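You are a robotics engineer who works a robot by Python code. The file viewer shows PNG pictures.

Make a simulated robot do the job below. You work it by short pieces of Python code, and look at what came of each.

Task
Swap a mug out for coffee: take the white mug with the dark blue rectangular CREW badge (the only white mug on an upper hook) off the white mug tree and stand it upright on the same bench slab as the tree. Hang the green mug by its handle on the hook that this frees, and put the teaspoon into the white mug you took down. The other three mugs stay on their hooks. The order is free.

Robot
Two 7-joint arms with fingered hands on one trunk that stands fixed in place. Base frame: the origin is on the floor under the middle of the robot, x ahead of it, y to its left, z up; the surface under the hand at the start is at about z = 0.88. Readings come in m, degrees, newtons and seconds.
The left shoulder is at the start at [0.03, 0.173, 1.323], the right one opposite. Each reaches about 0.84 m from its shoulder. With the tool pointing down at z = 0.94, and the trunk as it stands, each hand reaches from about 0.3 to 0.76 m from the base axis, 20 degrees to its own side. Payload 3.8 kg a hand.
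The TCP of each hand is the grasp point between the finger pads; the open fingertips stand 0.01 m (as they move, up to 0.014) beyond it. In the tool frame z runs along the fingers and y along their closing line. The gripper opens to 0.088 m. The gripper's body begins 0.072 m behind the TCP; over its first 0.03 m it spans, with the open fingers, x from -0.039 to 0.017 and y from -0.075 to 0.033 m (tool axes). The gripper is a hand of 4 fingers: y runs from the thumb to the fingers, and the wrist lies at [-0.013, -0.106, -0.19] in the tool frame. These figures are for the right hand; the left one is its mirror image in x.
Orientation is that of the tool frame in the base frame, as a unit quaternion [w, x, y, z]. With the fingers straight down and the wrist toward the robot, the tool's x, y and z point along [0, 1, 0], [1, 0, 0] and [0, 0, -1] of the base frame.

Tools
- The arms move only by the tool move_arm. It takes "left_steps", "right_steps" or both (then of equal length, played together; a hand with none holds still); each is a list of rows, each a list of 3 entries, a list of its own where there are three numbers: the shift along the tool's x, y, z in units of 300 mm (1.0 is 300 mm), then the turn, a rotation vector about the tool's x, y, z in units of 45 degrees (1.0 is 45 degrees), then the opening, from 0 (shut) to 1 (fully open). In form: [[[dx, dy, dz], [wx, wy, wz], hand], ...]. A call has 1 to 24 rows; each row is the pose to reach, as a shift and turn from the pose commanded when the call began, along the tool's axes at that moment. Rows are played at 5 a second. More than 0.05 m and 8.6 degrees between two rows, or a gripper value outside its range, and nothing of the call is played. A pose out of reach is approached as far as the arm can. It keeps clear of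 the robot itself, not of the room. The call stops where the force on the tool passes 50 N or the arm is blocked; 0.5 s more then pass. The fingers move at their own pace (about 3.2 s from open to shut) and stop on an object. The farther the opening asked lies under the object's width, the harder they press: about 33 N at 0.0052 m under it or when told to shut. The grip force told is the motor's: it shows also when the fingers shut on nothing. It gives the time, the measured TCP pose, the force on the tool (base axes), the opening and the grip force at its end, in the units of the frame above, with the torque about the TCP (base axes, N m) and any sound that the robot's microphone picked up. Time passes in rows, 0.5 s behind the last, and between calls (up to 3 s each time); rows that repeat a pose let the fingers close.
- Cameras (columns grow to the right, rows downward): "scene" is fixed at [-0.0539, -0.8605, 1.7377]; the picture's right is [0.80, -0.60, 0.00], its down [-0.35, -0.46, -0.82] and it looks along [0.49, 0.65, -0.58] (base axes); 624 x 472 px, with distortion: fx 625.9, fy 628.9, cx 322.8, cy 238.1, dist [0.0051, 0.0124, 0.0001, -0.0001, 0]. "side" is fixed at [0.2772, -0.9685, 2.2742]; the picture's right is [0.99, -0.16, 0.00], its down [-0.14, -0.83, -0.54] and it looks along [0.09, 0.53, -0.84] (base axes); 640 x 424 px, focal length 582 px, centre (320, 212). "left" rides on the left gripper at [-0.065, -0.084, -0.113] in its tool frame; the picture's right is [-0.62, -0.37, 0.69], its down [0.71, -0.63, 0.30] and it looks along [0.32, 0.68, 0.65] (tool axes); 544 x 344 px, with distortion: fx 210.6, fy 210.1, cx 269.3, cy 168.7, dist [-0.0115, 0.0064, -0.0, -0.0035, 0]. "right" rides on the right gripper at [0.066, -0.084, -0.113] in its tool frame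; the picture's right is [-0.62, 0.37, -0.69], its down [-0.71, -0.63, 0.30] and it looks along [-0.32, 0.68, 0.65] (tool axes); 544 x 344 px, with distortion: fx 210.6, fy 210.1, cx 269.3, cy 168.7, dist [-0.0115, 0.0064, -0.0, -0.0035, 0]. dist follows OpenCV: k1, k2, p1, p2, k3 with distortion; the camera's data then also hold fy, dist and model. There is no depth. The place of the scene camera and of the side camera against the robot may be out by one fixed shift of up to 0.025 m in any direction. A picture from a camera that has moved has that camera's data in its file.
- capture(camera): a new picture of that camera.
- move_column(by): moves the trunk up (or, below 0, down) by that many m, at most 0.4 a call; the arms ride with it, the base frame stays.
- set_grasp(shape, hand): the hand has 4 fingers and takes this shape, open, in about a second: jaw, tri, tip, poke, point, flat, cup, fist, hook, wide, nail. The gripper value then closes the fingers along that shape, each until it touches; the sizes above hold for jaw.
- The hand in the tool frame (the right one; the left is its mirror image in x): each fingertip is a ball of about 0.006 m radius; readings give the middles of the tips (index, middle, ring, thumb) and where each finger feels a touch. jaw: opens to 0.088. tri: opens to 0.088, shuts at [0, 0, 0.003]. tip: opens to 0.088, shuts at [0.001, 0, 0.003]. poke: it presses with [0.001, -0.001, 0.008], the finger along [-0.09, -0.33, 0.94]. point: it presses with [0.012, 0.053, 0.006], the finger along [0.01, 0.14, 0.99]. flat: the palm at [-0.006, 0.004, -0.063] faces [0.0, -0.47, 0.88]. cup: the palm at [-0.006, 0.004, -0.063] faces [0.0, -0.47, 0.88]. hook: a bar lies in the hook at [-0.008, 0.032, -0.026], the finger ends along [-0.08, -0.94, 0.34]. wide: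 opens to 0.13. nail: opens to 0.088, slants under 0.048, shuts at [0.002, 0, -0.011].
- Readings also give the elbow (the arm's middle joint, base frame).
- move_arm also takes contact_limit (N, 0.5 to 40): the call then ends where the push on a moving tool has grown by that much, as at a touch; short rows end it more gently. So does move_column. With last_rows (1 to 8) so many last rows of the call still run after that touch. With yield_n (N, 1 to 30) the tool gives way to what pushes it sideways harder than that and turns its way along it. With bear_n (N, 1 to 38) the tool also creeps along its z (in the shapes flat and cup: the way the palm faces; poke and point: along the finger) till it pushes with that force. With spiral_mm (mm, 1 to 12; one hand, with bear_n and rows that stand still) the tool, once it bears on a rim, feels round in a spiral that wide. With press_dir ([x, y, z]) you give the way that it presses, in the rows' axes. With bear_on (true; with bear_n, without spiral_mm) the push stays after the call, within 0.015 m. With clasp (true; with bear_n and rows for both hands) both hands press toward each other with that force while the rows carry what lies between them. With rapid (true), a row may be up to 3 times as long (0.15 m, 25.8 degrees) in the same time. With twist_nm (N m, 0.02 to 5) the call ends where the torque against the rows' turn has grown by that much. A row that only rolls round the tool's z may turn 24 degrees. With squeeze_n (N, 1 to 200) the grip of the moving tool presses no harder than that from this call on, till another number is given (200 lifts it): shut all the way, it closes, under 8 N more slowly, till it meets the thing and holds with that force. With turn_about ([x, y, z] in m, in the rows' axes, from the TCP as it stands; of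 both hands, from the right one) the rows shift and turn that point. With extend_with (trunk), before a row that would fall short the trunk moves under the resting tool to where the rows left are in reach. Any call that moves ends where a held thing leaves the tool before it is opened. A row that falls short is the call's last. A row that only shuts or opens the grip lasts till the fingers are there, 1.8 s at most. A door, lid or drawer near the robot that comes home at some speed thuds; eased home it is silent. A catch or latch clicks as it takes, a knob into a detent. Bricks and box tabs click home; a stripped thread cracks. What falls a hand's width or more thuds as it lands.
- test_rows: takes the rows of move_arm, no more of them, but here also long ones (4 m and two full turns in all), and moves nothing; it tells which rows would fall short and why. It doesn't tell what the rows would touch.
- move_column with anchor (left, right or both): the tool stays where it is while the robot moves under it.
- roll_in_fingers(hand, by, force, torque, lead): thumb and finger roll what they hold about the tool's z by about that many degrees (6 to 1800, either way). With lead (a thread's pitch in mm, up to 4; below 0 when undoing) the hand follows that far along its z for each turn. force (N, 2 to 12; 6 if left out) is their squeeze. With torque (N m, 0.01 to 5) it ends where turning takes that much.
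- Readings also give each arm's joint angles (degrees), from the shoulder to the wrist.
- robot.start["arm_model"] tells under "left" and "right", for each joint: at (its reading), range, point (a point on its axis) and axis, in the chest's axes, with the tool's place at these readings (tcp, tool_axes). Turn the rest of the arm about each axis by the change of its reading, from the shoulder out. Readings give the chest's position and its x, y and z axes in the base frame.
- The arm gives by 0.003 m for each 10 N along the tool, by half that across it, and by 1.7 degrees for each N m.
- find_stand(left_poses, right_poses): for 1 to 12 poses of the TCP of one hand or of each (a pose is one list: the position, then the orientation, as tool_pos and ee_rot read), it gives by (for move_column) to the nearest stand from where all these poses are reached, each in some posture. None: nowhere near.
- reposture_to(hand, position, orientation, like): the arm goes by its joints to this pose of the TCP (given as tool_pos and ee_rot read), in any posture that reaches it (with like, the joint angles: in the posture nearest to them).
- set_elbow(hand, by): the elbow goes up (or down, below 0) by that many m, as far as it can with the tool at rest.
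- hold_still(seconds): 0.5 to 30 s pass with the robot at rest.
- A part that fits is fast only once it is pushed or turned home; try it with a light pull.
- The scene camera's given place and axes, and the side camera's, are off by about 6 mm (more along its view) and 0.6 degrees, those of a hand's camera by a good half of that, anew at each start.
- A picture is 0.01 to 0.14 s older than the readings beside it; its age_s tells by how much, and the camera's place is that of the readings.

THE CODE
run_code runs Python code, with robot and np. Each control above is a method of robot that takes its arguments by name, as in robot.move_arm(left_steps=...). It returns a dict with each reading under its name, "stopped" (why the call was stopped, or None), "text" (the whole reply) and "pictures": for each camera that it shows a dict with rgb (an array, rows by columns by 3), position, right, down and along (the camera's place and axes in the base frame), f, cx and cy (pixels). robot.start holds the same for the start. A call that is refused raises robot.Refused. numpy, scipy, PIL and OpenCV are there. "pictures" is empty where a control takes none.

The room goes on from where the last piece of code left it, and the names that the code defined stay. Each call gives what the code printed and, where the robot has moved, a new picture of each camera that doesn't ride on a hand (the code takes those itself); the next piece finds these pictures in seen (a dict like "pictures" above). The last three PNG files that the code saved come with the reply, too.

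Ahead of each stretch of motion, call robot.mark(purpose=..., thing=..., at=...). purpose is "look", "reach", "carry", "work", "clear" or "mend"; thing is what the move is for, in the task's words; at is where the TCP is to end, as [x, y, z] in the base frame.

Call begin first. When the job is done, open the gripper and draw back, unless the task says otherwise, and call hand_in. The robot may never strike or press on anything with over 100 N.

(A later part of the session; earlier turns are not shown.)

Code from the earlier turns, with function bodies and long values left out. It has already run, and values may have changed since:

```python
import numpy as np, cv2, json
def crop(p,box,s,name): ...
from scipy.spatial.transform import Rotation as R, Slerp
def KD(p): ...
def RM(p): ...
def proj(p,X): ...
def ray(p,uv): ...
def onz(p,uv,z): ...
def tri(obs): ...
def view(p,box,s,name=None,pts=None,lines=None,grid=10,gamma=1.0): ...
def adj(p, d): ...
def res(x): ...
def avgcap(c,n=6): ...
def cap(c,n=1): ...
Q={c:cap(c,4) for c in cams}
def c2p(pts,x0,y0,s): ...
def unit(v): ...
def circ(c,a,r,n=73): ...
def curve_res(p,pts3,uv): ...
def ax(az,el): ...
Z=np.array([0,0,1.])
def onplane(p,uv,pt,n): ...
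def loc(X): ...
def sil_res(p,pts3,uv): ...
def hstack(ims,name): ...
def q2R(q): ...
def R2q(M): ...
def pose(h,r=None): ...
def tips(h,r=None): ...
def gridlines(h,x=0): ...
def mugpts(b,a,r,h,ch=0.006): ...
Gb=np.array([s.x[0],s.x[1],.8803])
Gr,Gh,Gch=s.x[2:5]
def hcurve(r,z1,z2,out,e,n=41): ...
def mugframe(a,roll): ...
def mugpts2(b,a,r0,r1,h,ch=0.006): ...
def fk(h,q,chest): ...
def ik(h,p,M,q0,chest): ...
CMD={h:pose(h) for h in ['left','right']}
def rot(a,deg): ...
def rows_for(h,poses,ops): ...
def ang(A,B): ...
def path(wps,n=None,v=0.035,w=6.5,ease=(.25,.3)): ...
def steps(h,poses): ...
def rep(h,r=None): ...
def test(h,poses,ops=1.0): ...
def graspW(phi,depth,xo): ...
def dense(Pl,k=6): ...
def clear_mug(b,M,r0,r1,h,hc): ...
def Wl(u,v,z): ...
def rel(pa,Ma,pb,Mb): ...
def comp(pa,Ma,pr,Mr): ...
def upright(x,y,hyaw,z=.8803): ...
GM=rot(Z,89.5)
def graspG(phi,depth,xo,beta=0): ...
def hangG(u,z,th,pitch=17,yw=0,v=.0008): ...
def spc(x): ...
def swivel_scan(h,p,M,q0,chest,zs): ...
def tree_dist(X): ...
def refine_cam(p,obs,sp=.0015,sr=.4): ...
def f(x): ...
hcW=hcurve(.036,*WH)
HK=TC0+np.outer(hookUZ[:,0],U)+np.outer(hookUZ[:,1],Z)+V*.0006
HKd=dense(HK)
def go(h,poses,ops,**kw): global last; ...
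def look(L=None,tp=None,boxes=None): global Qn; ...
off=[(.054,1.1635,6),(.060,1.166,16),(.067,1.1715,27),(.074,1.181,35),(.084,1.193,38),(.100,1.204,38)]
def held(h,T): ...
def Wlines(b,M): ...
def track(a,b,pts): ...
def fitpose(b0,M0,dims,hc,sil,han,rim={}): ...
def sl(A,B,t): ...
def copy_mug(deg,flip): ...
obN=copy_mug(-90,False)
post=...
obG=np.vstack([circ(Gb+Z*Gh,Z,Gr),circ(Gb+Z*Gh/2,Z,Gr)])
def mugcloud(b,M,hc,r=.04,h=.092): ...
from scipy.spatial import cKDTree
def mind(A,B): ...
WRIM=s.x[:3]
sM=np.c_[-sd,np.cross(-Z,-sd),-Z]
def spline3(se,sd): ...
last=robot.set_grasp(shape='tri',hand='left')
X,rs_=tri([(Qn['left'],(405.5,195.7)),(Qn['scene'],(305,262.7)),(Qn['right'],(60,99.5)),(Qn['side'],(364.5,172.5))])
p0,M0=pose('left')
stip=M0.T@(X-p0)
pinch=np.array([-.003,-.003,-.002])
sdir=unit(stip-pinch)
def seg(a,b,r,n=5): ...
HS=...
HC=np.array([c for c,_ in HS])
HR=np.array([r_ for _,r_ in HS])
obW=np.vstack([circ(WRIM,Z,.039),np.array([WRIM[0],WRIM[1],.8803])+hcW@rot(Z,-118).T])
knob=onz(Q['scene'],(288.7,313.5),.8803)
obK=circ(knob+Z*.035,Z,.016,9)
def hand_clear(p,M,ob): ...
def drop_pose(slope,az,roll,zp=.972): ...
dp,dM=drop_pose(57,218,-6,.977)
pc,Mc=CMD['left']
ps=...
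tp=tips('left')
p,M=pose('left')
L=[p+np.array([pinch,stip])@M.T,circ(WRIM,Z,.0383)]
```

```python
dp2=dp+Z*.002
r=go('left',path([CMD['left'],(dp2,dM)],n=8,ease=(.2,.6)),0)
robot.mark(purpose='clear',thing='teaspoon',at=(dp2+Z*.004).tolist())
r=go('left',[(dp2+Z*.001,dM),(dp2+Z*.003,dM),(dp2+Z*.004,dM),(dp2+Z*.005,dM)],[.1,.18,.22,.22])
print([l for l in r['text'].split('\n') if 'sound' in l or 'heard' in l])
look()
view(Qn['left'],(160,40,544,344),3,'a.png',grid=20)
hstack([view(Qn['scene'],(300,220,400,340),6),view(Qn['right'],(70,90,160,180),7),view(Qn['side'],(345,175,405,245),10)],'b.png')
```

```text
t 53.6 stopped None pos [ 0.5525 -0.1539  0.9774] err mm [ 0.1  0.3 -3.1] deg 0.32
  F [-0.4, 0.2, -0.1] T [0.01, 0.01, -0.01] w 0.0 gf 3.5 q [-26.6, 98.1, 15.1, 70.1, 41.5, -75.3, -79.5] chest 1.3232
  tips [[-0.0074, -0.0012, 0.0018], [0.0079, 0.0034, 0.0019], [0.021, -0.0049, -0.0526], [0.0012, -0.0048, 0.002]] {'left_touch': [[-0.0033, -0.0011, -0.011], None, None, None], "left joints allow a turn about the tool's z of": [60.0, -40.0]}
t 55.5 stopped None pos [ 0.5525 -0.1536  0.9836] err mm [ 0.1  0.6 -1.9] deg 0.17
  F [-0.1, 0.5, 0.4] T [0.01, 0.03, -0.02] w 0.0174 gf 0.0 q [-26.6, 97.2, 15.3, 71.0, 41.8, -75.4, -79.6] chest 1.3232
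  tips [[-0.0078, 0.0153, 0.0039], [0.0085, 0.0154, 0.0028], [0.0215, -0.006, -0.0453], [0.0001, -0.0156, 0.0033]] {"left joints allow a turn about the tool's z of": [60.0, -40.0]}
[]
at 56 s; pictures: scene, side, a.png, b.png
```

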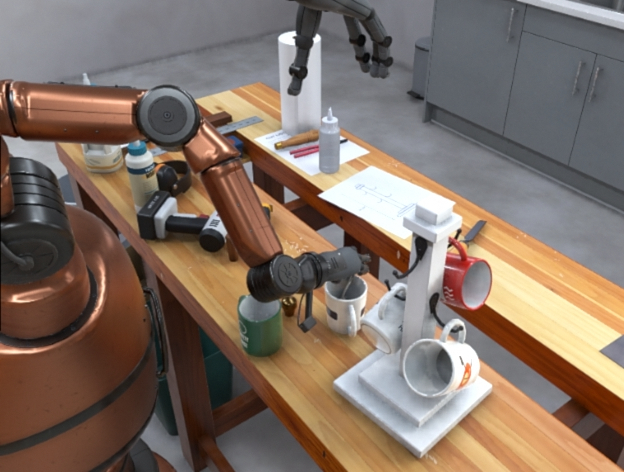

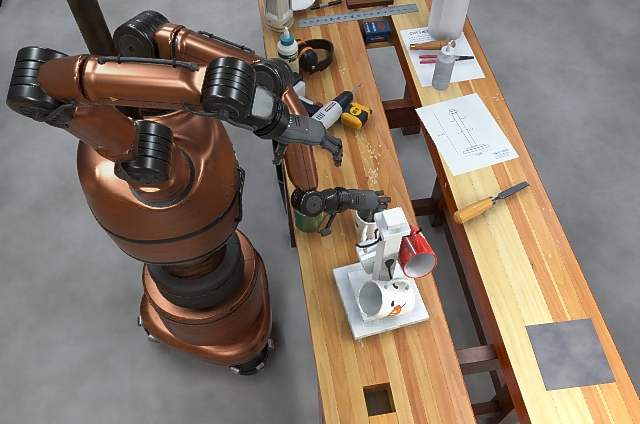

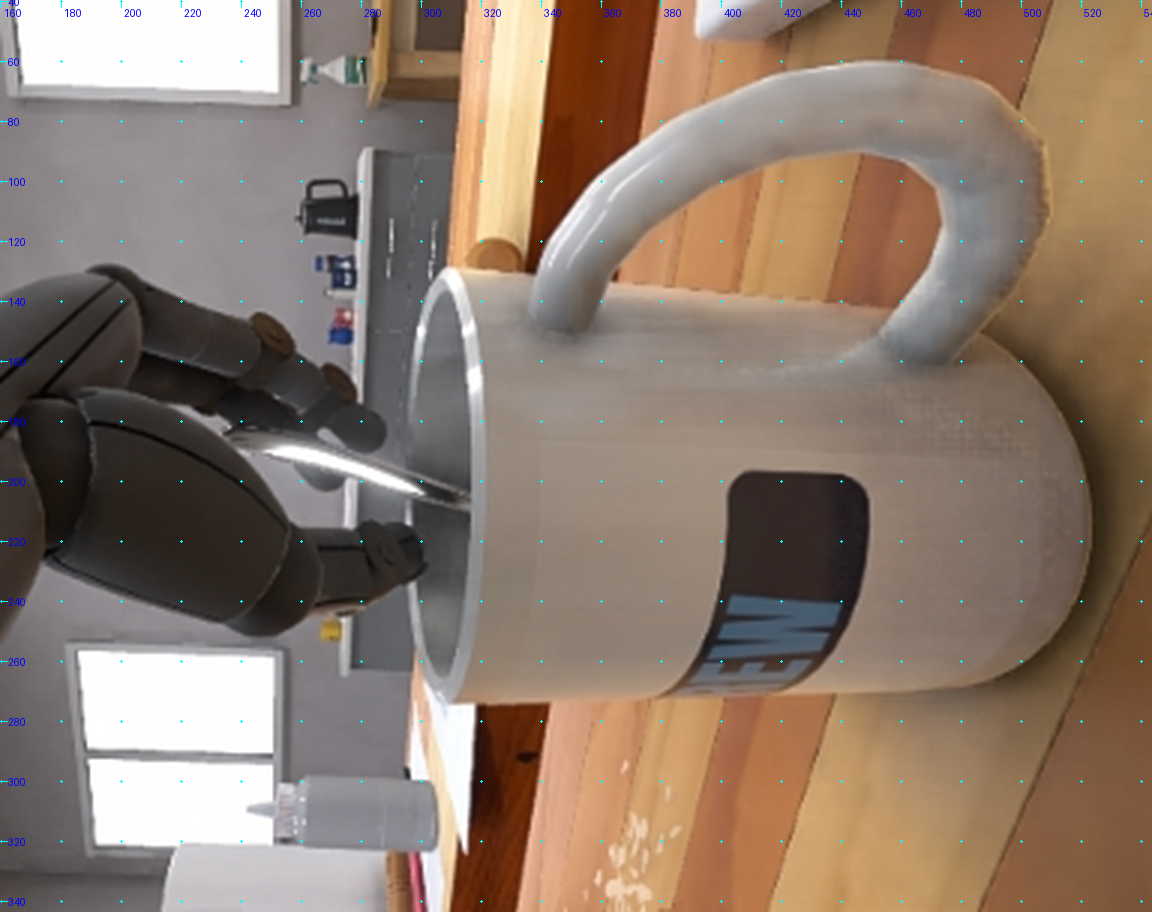

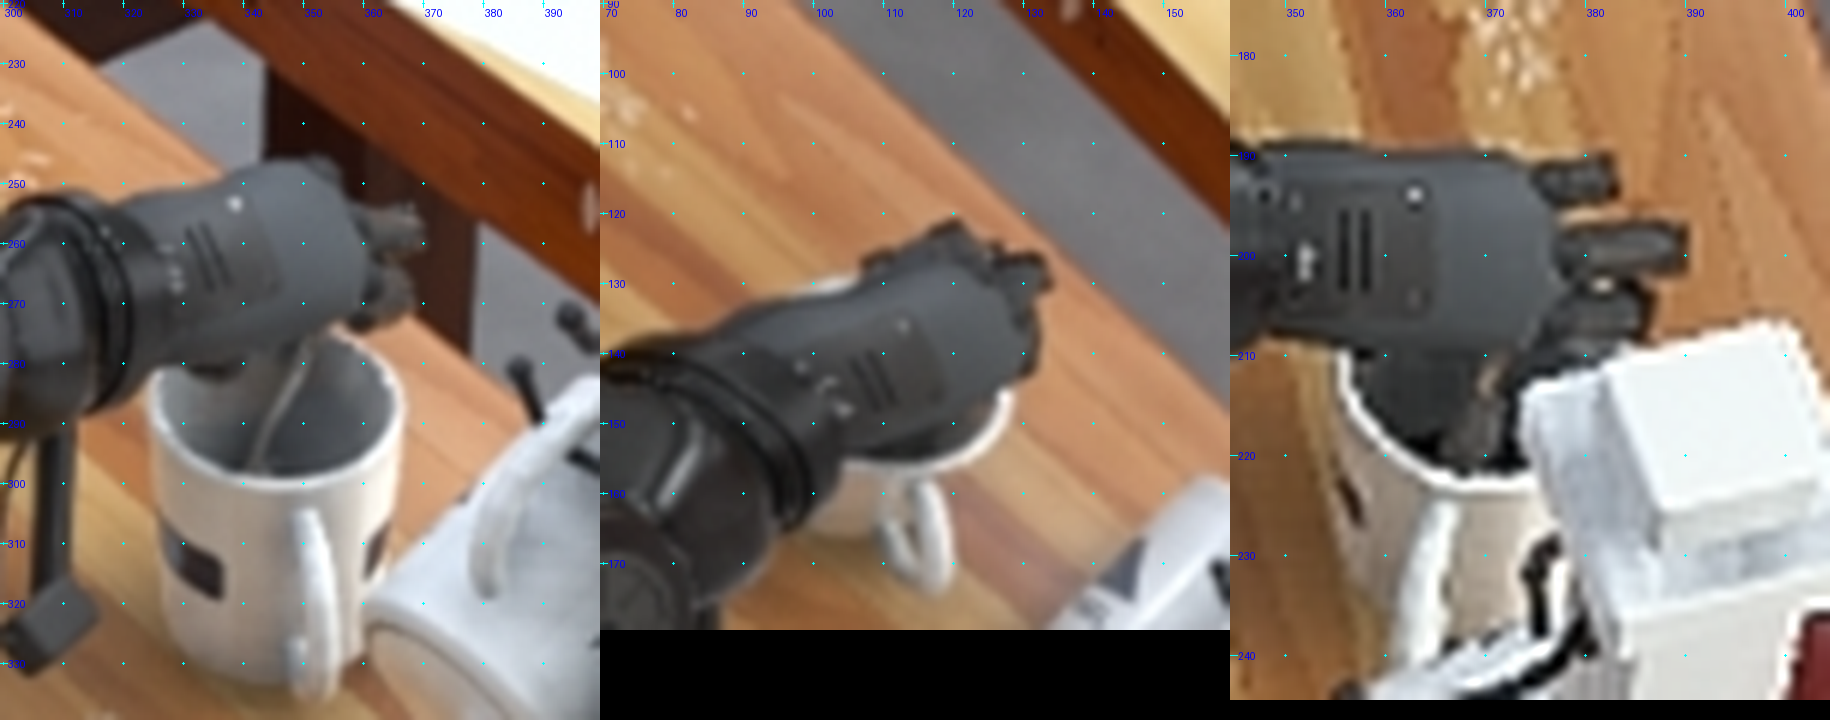

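```python
pc,Mc=CMD['left']
park=(np.array([.52,.17,1.17]),rot(Z,20)@sl(Mc,sM,.35))
robot.mark(purpose='clear',thing='teaspoon',at=park[0].tolist())
ps=path([(pc,Mc),(pc+np.array([.012,.012,.05]),Mc),(np.array([.555,-.07,1.11]),sl(Mc,park[1],.25)),park],n=17); print(steps('left',ps))
ops=np.r_[.25,.3,.36,.42,np.linspace(.5,1,9),[1]*4]
r=go('left',ps,ops)
look()
L=[circ(Gb+Z*.005,Z,Gr),circ(Gb+Z*Gh,Z,Gr),circ(WRIM,Z,.0383),HK]
view(Qn['scene'],(220,230,430,370),6,'a.png',lines=L)
hstack([view(Qn['right'],(0,105,160,205),5,lines=L),view(Qn['side'],(285,175,405,255),7,lines=L)],'b.png')
```

```text
(17, np.float64(0.0336), np.float64(2.35))
t 59.5 stopped None pos [0.5209 0.1695 1.1666] err mm [ 0.9 -0.5 -3.4] deg 0.24
  F [0.6, 0.2, -0.1] T [-0.01, -0.01, -0.01] w 0.0845 gf 0.0 q [5.7, 37.8, 18.0, 125.9, 48.1, -61.3, -72.5] chest 1.3223
  tips [[-0.0073, 0.0494, 0.0026], [0.007, 0.0489, 0.0035], [0.0215, -0.006, -0.0453], [-0.0001, -0.0497, 0.0015]] {"left joints allow a turn about the tool's z of": [50.0, -290.0]}
at 60 s; pictures: scene, side, a.png, b.png
```

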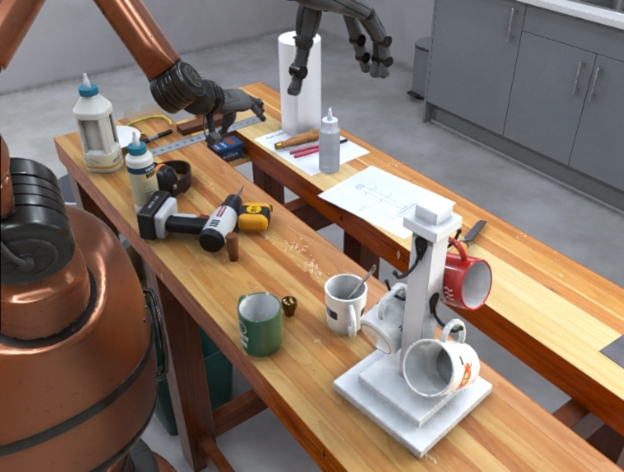

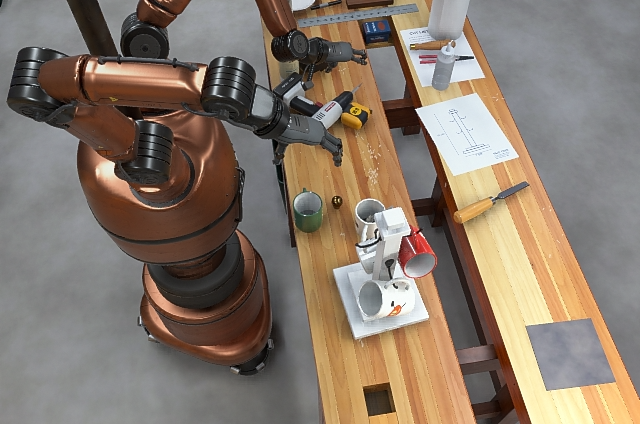

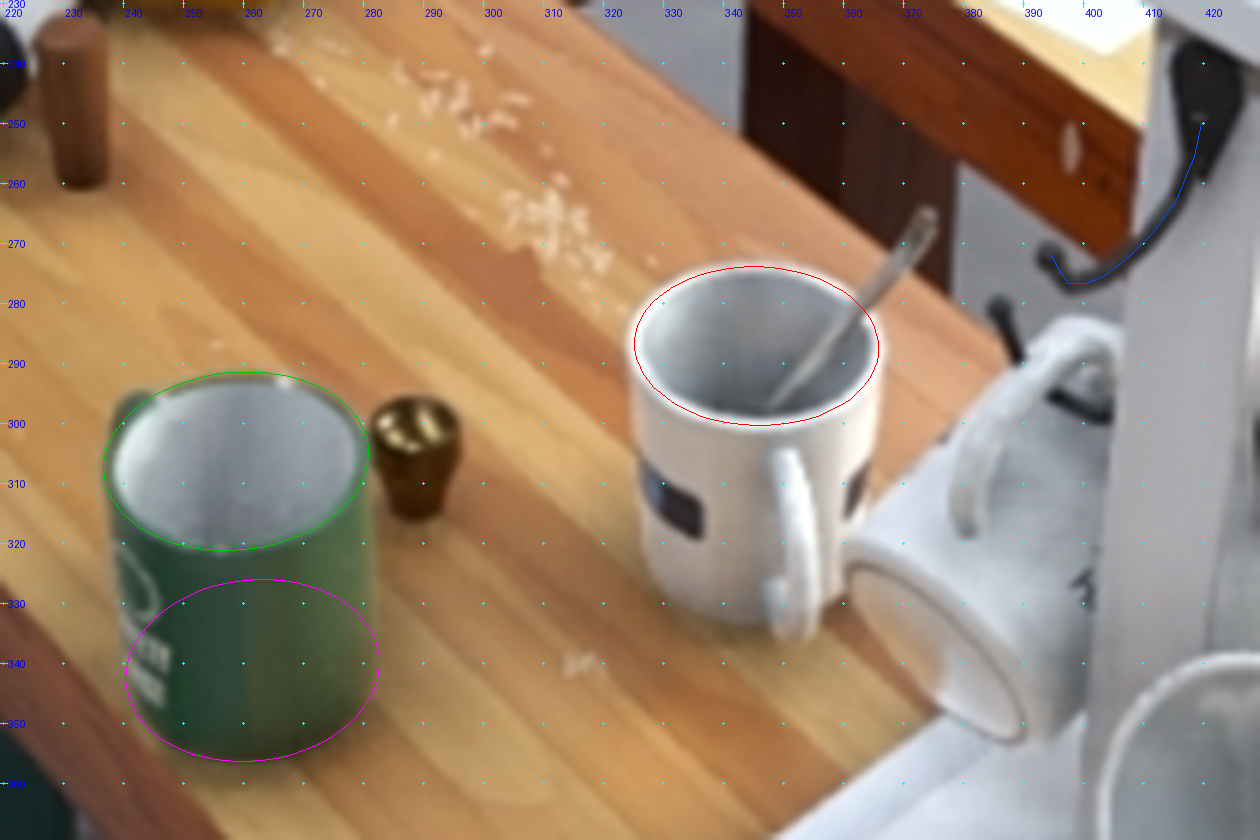

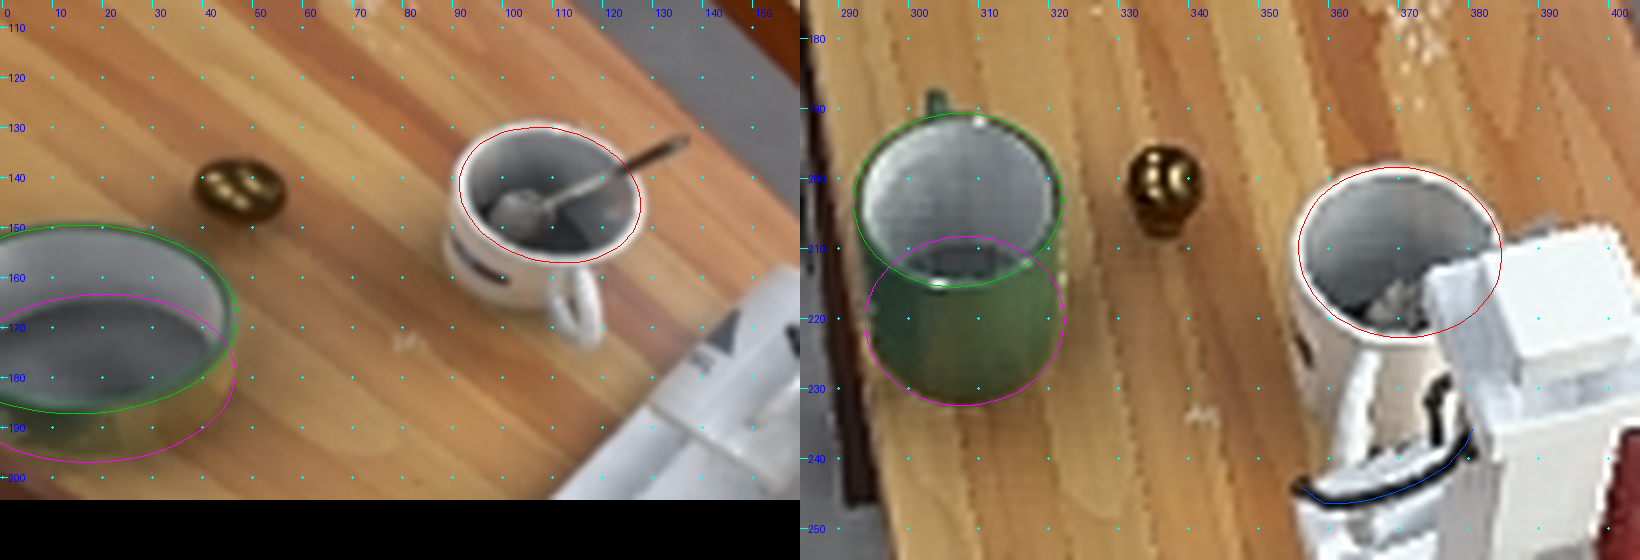

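```python
CMD['right']=pose('right'); ch=np.array(last['chest position'])
ggp,ggM=graspG(80,.017,-.0046); ggp=ggp+ggM[:,1]*.0005; TG=rel(Gb,GM,ggp,ggM)
for o in swivel_scan('right',ggp,ggM,[0,63,-8,137,3,-57,-20],ch,[1.43,1.40,1.36,1.32,1.28]): print(o)
pc,Mc=CMD['right']
HCr=HC*[-1,1,1]
def appr(xb=.45,n=19): return path([(pc,Mc),(np.array([xb-.01,-.22,1.33]),sl(Mc,ggM,.5)),(np.array([xb-.025,-.135,1.13]),ggM),(ggp+Z*.075+[.006,0,0],ggM),(ggp+Z*.04,ggM)],n=n,ease=(.15,.25))
hs=[comp(*hangG(*o,pitch=20),*TG) for o in off[::-1]]
mid=(np.array([.37,-.27,1.09]),sl(ggM,hs[0][1],.5))
for xb in [.43,.45,.47]:
    ps=appr(xb); print(xb,steps('right',ps),min(mind(p+np.array([[0,y,0] for y in (-.076,0,.076)])@M.T,np.vstack([post,obW,HKd])) for p,M in ps))
    test('right',ps+[(ggp,ggM),(ggp+Z*.04,ggM),mid,hs[0],hs[-1]])
```

```text
(1.43, array([ -1.,  63.,  -9., 137.,   3., -57., -18.]), array([ 0.335, -0.211,  1.43 ]), 10)
(1.4, array([ 18.,  63.,   8., 137.,   9., -59., -40.]), array([ 0.322, -0.295,  1.4  ]), 10)
(1.36, array([ 33.,  67.,  21., 137.,  13., -61., -57.]), array([ 0.298, -0.354,  1.36 ]), 10)
(1.32, array([ 44.,  72.,  31., 137.,  15., -64., -70.]), array([ 0.272, -0.391,  1.32 ]), 10)
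(1.28, array([ 52.,  78.,  38., 137.,  16., -67., -81.]), array([ 0.245, -0.414,  1.28 ]), 10)
0.43 (19, np.float64(0.0379), np.float64(1.04)) 0.075
every row is in reach
right fingertips at the last pose, as now bent (base frame): [[0.509, -0.409, 1.134], [0.512, -0.412, 1.121], [0.514, -0.419, 1.109], [0.413, -0.428, 1.124]]
0.45 (19, np.float64(0.0394), np.float64(1.07)) 0.075
every row is in reach
right fingertips at the last pose, as now bent (base frame): [[0.509, -0.409, 1.134], [0.512, -0.412, 1.121], [0.514, -0.419, 1.109], [0.413, -0.428, 1.124]]
0.47 (19, np.float64(0.0414), np.float64(1.11)) 0.075
every row is in reach
right fingertips at the last pose, as now bent (base frame): [[0.509, -0.409, 1.134], [0.512, -0.412, 1.121], [0.514, -0.419, 1.109], [0.413, -0.428, 1.124]]
at 60 s; pictures: scene, side
```

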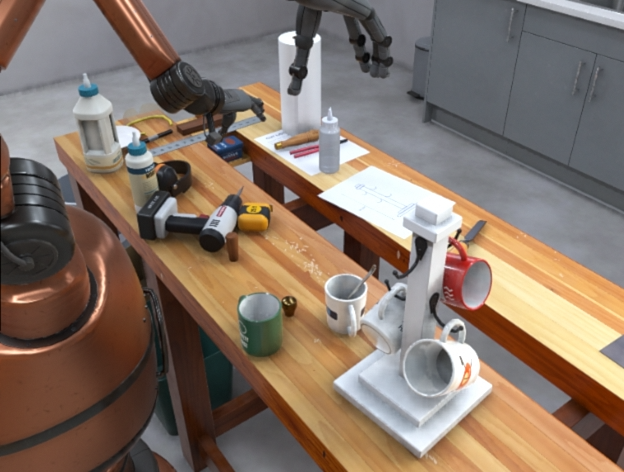

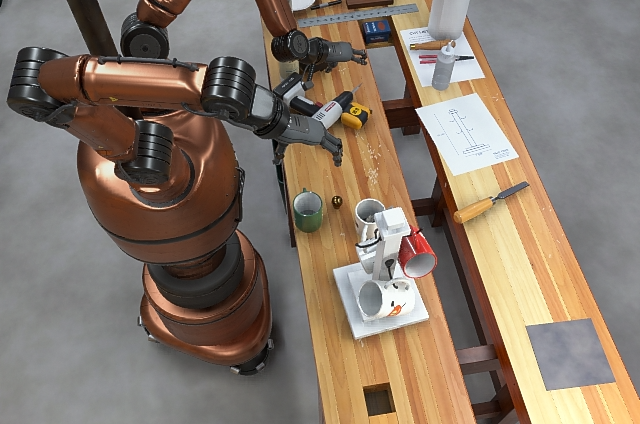

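```python
ggp,ggM=graspG(77,.018,-.0046); ggp=ggp+ggM[:,1]*.0015; TG=rel(Gb,GM,ggp,ggM)
hs=[comp(*hangG(*o,pitch=20),*TG) for o in off[::-1]]; mid=(np.array([.37,-.27,1.09]),sl(ggM,hs[0][1],.5))
ps=appr(.44)
t=test('right',ps+[(ggp,ggM),(ggp+Z*.04,ggM),mid,hs[0],hs[-1]])
if t['text'].startswith('every'):
    robot.mark(purpose='reach',thing='green mug',at=ggp.tolist())
    last=robot.set_grasp(shape='wide',hand='right')
    r=go('right',ps,np.linspace(1,.8,len(ps)))
    look(); tp=tips('right')
    L=[circ(Gb+Z*.005,Z,Gr),circ(Gb+Z*Gh,Z,Gr),Gb+hcW@GM.T]
    view(Qn['right'],(100,100,360,330),5,'a.png',lines=L,pts=tp)
    hstack([view(Qn['scene'],(205,240,315,370),6,lines=L,pts=tp),view(Qn['side'],(275,170,345,245),10,lines=L,pts=tp)],'b.png')
```

```text
every row is in reach
right fingertips at the last pose, as now bent (base frame): [[0.509, -0.407, 1.136], [0.512, -0.41, 1.123], [0.515, -0.417, 1.111], [0.414, -0.428, 1.121]]
t 64.8 stopped None pos [ 0.3702 -0.1167  0.9947] err mm [0.9 0.4 0.1] deg 0.26
  F [-0.3, -0.2, 0.4] T [0.0, 0.0, 0.01] w 0.1027 gf 0.1 q [31.8, 58.9, 23.9, 140.6, -163.9, 57.0, 121.5] chest 1.324
  tips [[0.0047, 0.0496, -0.0004], [-0.0088, 0.055, -0.0012], [-0.0233, 0.058, -0.0046], [-0.0001, -0.0453, 0.0011]] {"right joints allow a turn about the tool's z of": [90.0, 0.0]}
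at 65 s; pictures: scene, side, a.png, b.png
```

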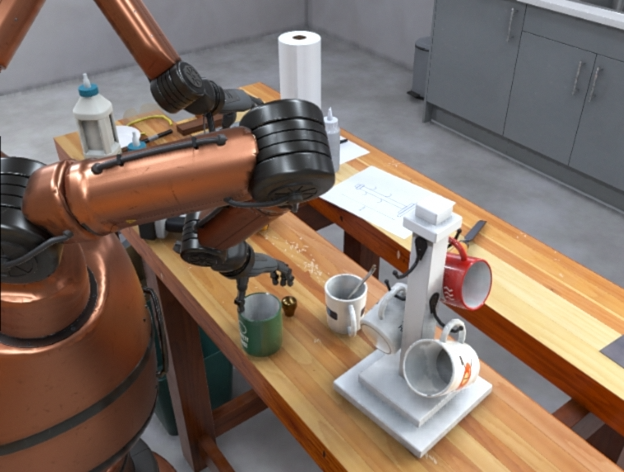

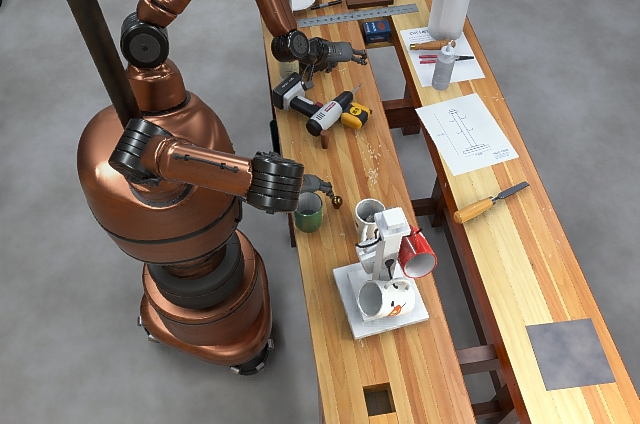

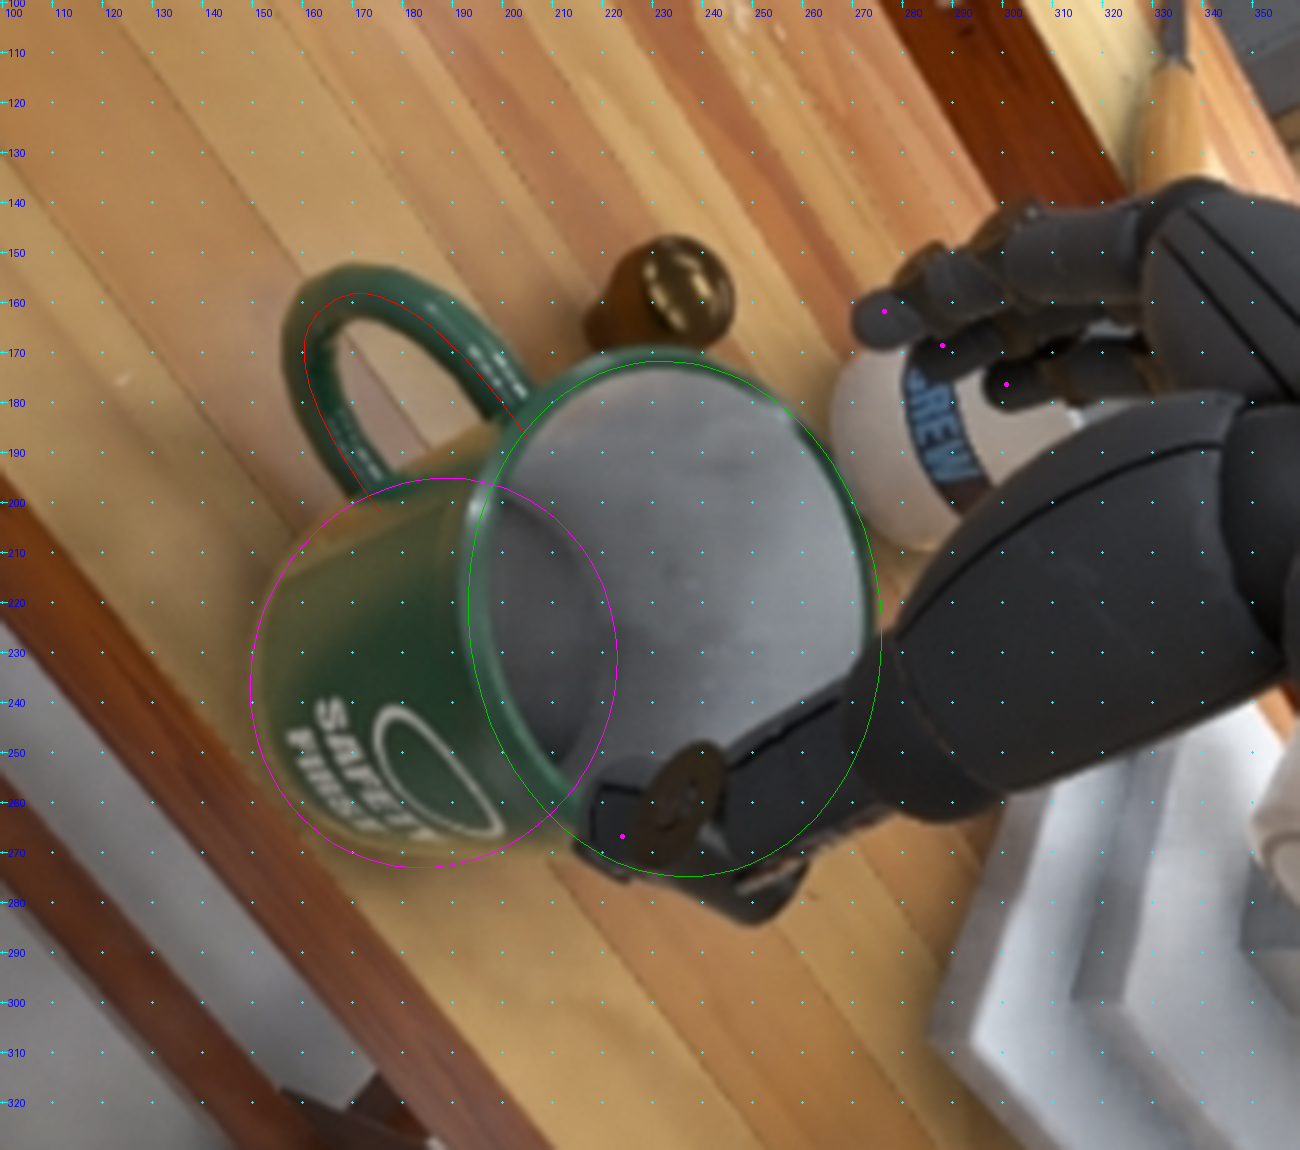

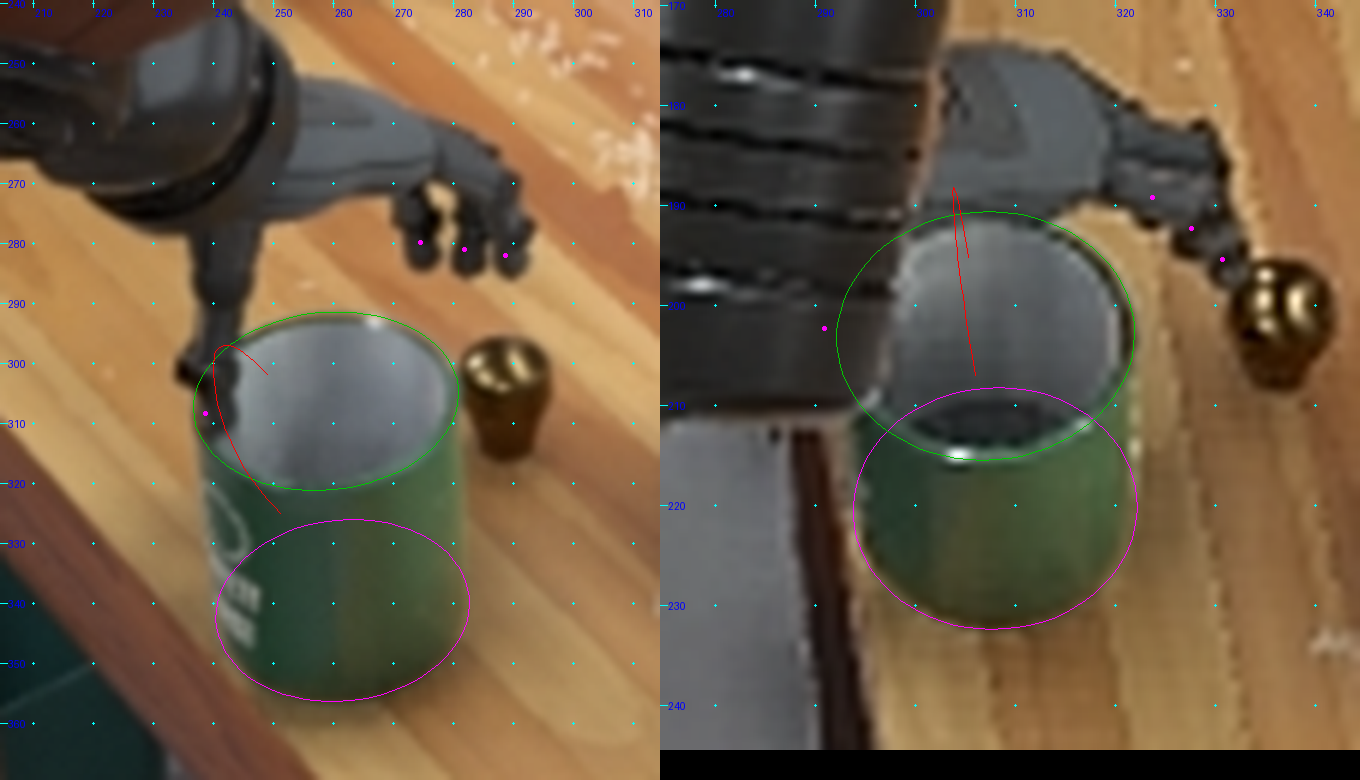

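```python
print(r['text'])
print(robot.test_rows(right_steps=[[[0,0,0],[0,0,0],.8]])['text']); print(tips('right'))
Qb=Qn; look()
view(Qn['right'],(100,100,360,330),5,'a.png',pts=tp)
test('right',path([CMD['right'],(ggp,ggM)],n=5)+path([(ggp,ggM),(ggp+Z*.04,ggM),mid,hs[0]],n=18)+[hs[-1]])
```

```text
time_s: 64.8
left_tool_pos: [0.5211, 0.1692, 1.1667]
left_ee_rot: [-0.06, 0.679, 0.688, 0.249]
left_force: [0.4, -0.3, -0.2]
left_torque: [0.01, 0.03, 0.01]
left_grip_width: 0.0845
left_grip_force: 0.1
left_shape: tri
left_fingertips: [[-0.0073, 0.0494, 0.0026], [0.007, 0.0489, 0.0035], [0.0215, -0.006, -0.0453], [-0.0001, -0.0497, 0.0015]]
left_joint angles: [5.7, 38.0, 17.9, 125.9, 48.0, -61.4, -72.4]
left_elbow: [0.2556, 0.2645, 1.5373]
right_tool_pos: [0.3702, -0.1167, 0.9947]
right_ee_rot: [0.002, 0.626, 0.78, -0.001]
right_force: [-0.3, -0.2, 0.4]
right_torque: [0.0, 0.0, 0.01]
right_grip_width: 0.1027
right_grip_force: 0.1
right_shape: wide
right_fingertips: [[0.0047, 0.0496, -0.0004], [-0.0088, 0.055, -0.0012], [-0.0233, 0.058, -0.0046], [-0.0001, -0.0453, 0.0011]]
right_joint angles: [31.8, 58.9, 23.9, 140.6, -163.9, 57.0, 121.5]
right_elbow: [0.2899, -0.3535, 1.4036]
right joints allow a turn about the tool's z of: [90.0, 0.0]
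trunk travel left (down, up): [-0.33, 0.26]
chest position: [0.0012, 0.0004, 1.324]
chest axes: [[1.0, 0.0, -0.0003], [0.0, 1.0, 0.0], [0.0003, 0.0, 1.0]]
every row is in reach
right fingertips at the last pose, as now bent (base frame): [[0.417, -0.102, 0.994], [0.425, -0.114, 0.995], [0.431, -0.127, 0.999], [0.326, -0.127, 0.993]]
[[ 0.4176 -0.1014  0.9951]
 [ 0.4258 -0.1134  0.996 ]
 [ 0.4319 -0.1269  0.9995]
 [ 0.326  -0.1266  0.9936]]
every row is in reach
right fingertips at the last pose, as now bent (base frame): [[0.511, -0.408, 1.137], [0.518, -0.413, 1.125], [0.524, -0.42, 1.114], [0.418, -0.427, 1.122]]
at 65 s; pictures: scene, side, a.png
```

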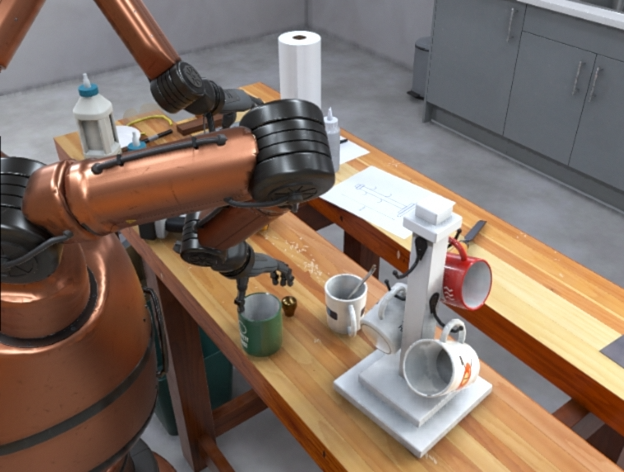

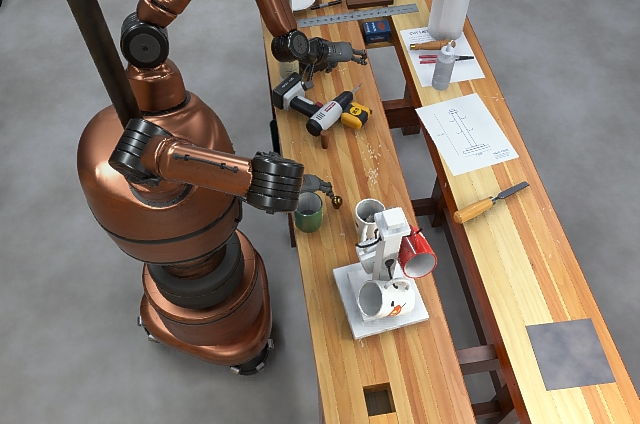

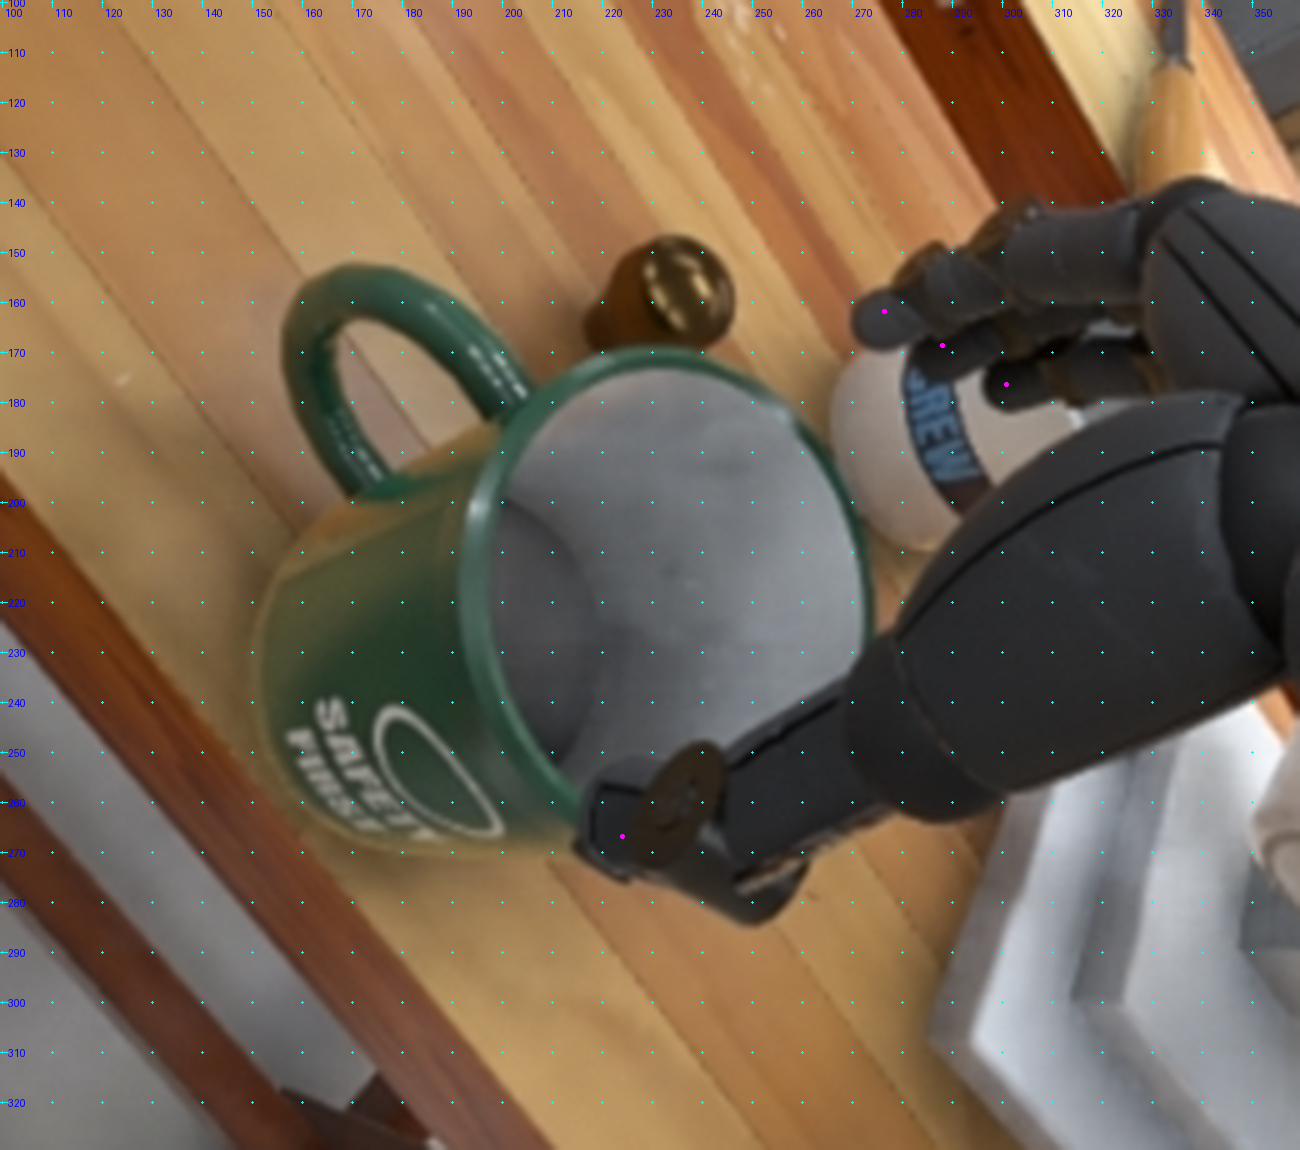

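```python
r=go('right',path([CMD['right'],(ggp+Z*.033,ggM)],n=3),.92)
```

```text
t 65.7 stopped None pos [ 0.3713 -0.1177  0.9865] err mm [ 2.  -0.6 -1.1] deg 0.3
  F [-0.4, 0.6, 0.6] T [-0.01, 0.0, 0.02] w 0.1207 gf 0.0 q [34.7, 61.4, 25.9, 139.7, -163.9, 58.1, 118.2] chest 1.3239
  tips [[0.0045, 0.0658, -0.0085], [-0.0089, 0.066, -0.0076], [-0.0227, 0.0661, -0.0087], [-0.0008, -0.0661, -0.0079]] {"right joints allow a turn about the tool's z of": [90.0, -330.0]}
at 66 s; pictures: scene, side
```

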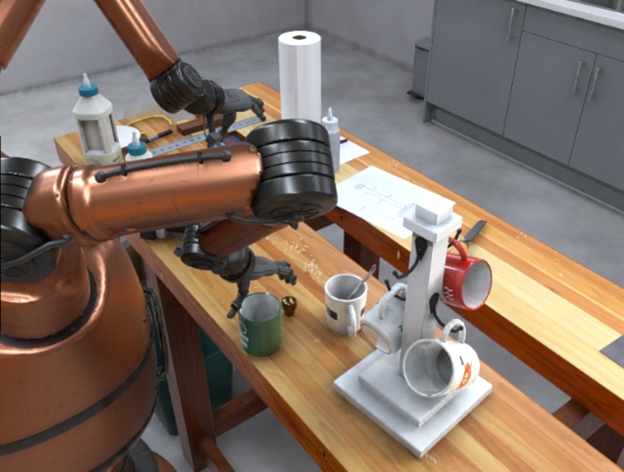

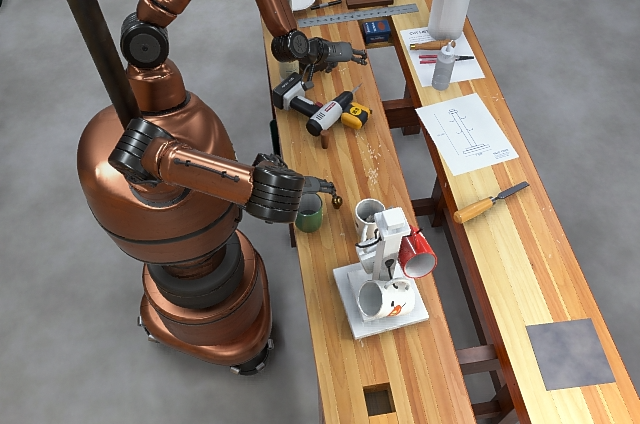

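```python
ggp2=ggp-ggM[:,1]*.0005+Z*.001
r=go('right',path([CMD['right'],(ggp2,ggM)],n=5),.92)
look(); L=[circ(Gb+Z*.005,Z,Gr),circ(Gb+Z*Gh,Z,Gr),Gb+hcW@GM.T]
Qgp=Qn
mv=track(Qb['scene'],Qn['scene'],[(258,355),(245,345)]); print('mug moved px',mv)
if np.abs(mv).max()<1.5 and r and not r['stopped']:
    r=go('right',[(ggp2,ggM)]*3,0,squeeze_n=27)
look(); tp=tips('right')
hstack([view(Qgp['right'],(130,100,360,330),4,lines=L),view(Qn['right'],(130,100,360,330),4,lines=L,pts=tp)],'a.png')
view(Qn['scene'],(205,260,315,370),7,'b.png',lines=L,pts=tp)
```

```text
t 67.2 stopped None pos [ 0.3695 -0.1194  0.9545] err mm [ 0.7 -2.2 -1.1] deg 0.26
  F [-0.1, 0.7, -0.9] T [0.01, 0.02, -0.01] w 0.1207 gf 0.0 q [53.2, 77.0, 38.4, 136.2, -164.0, 64.3, 95.5] chest 1.3235
  tips [[0.0045, 0.0658, -0.0085], [-0.0089, 0.066, -0.0076], [-0.0227, 0.0661, -0.0087], [-0.0008, -0.0661, -0.0079]] {"right joints allow a turn about the tool's z of": [90.0, -220.0]}
mug moved px [[ 8.5867  0.9251]
 [-0.4604 -0.4738]]
at 67 s; pictures: scene, side, a.png, b.png
```

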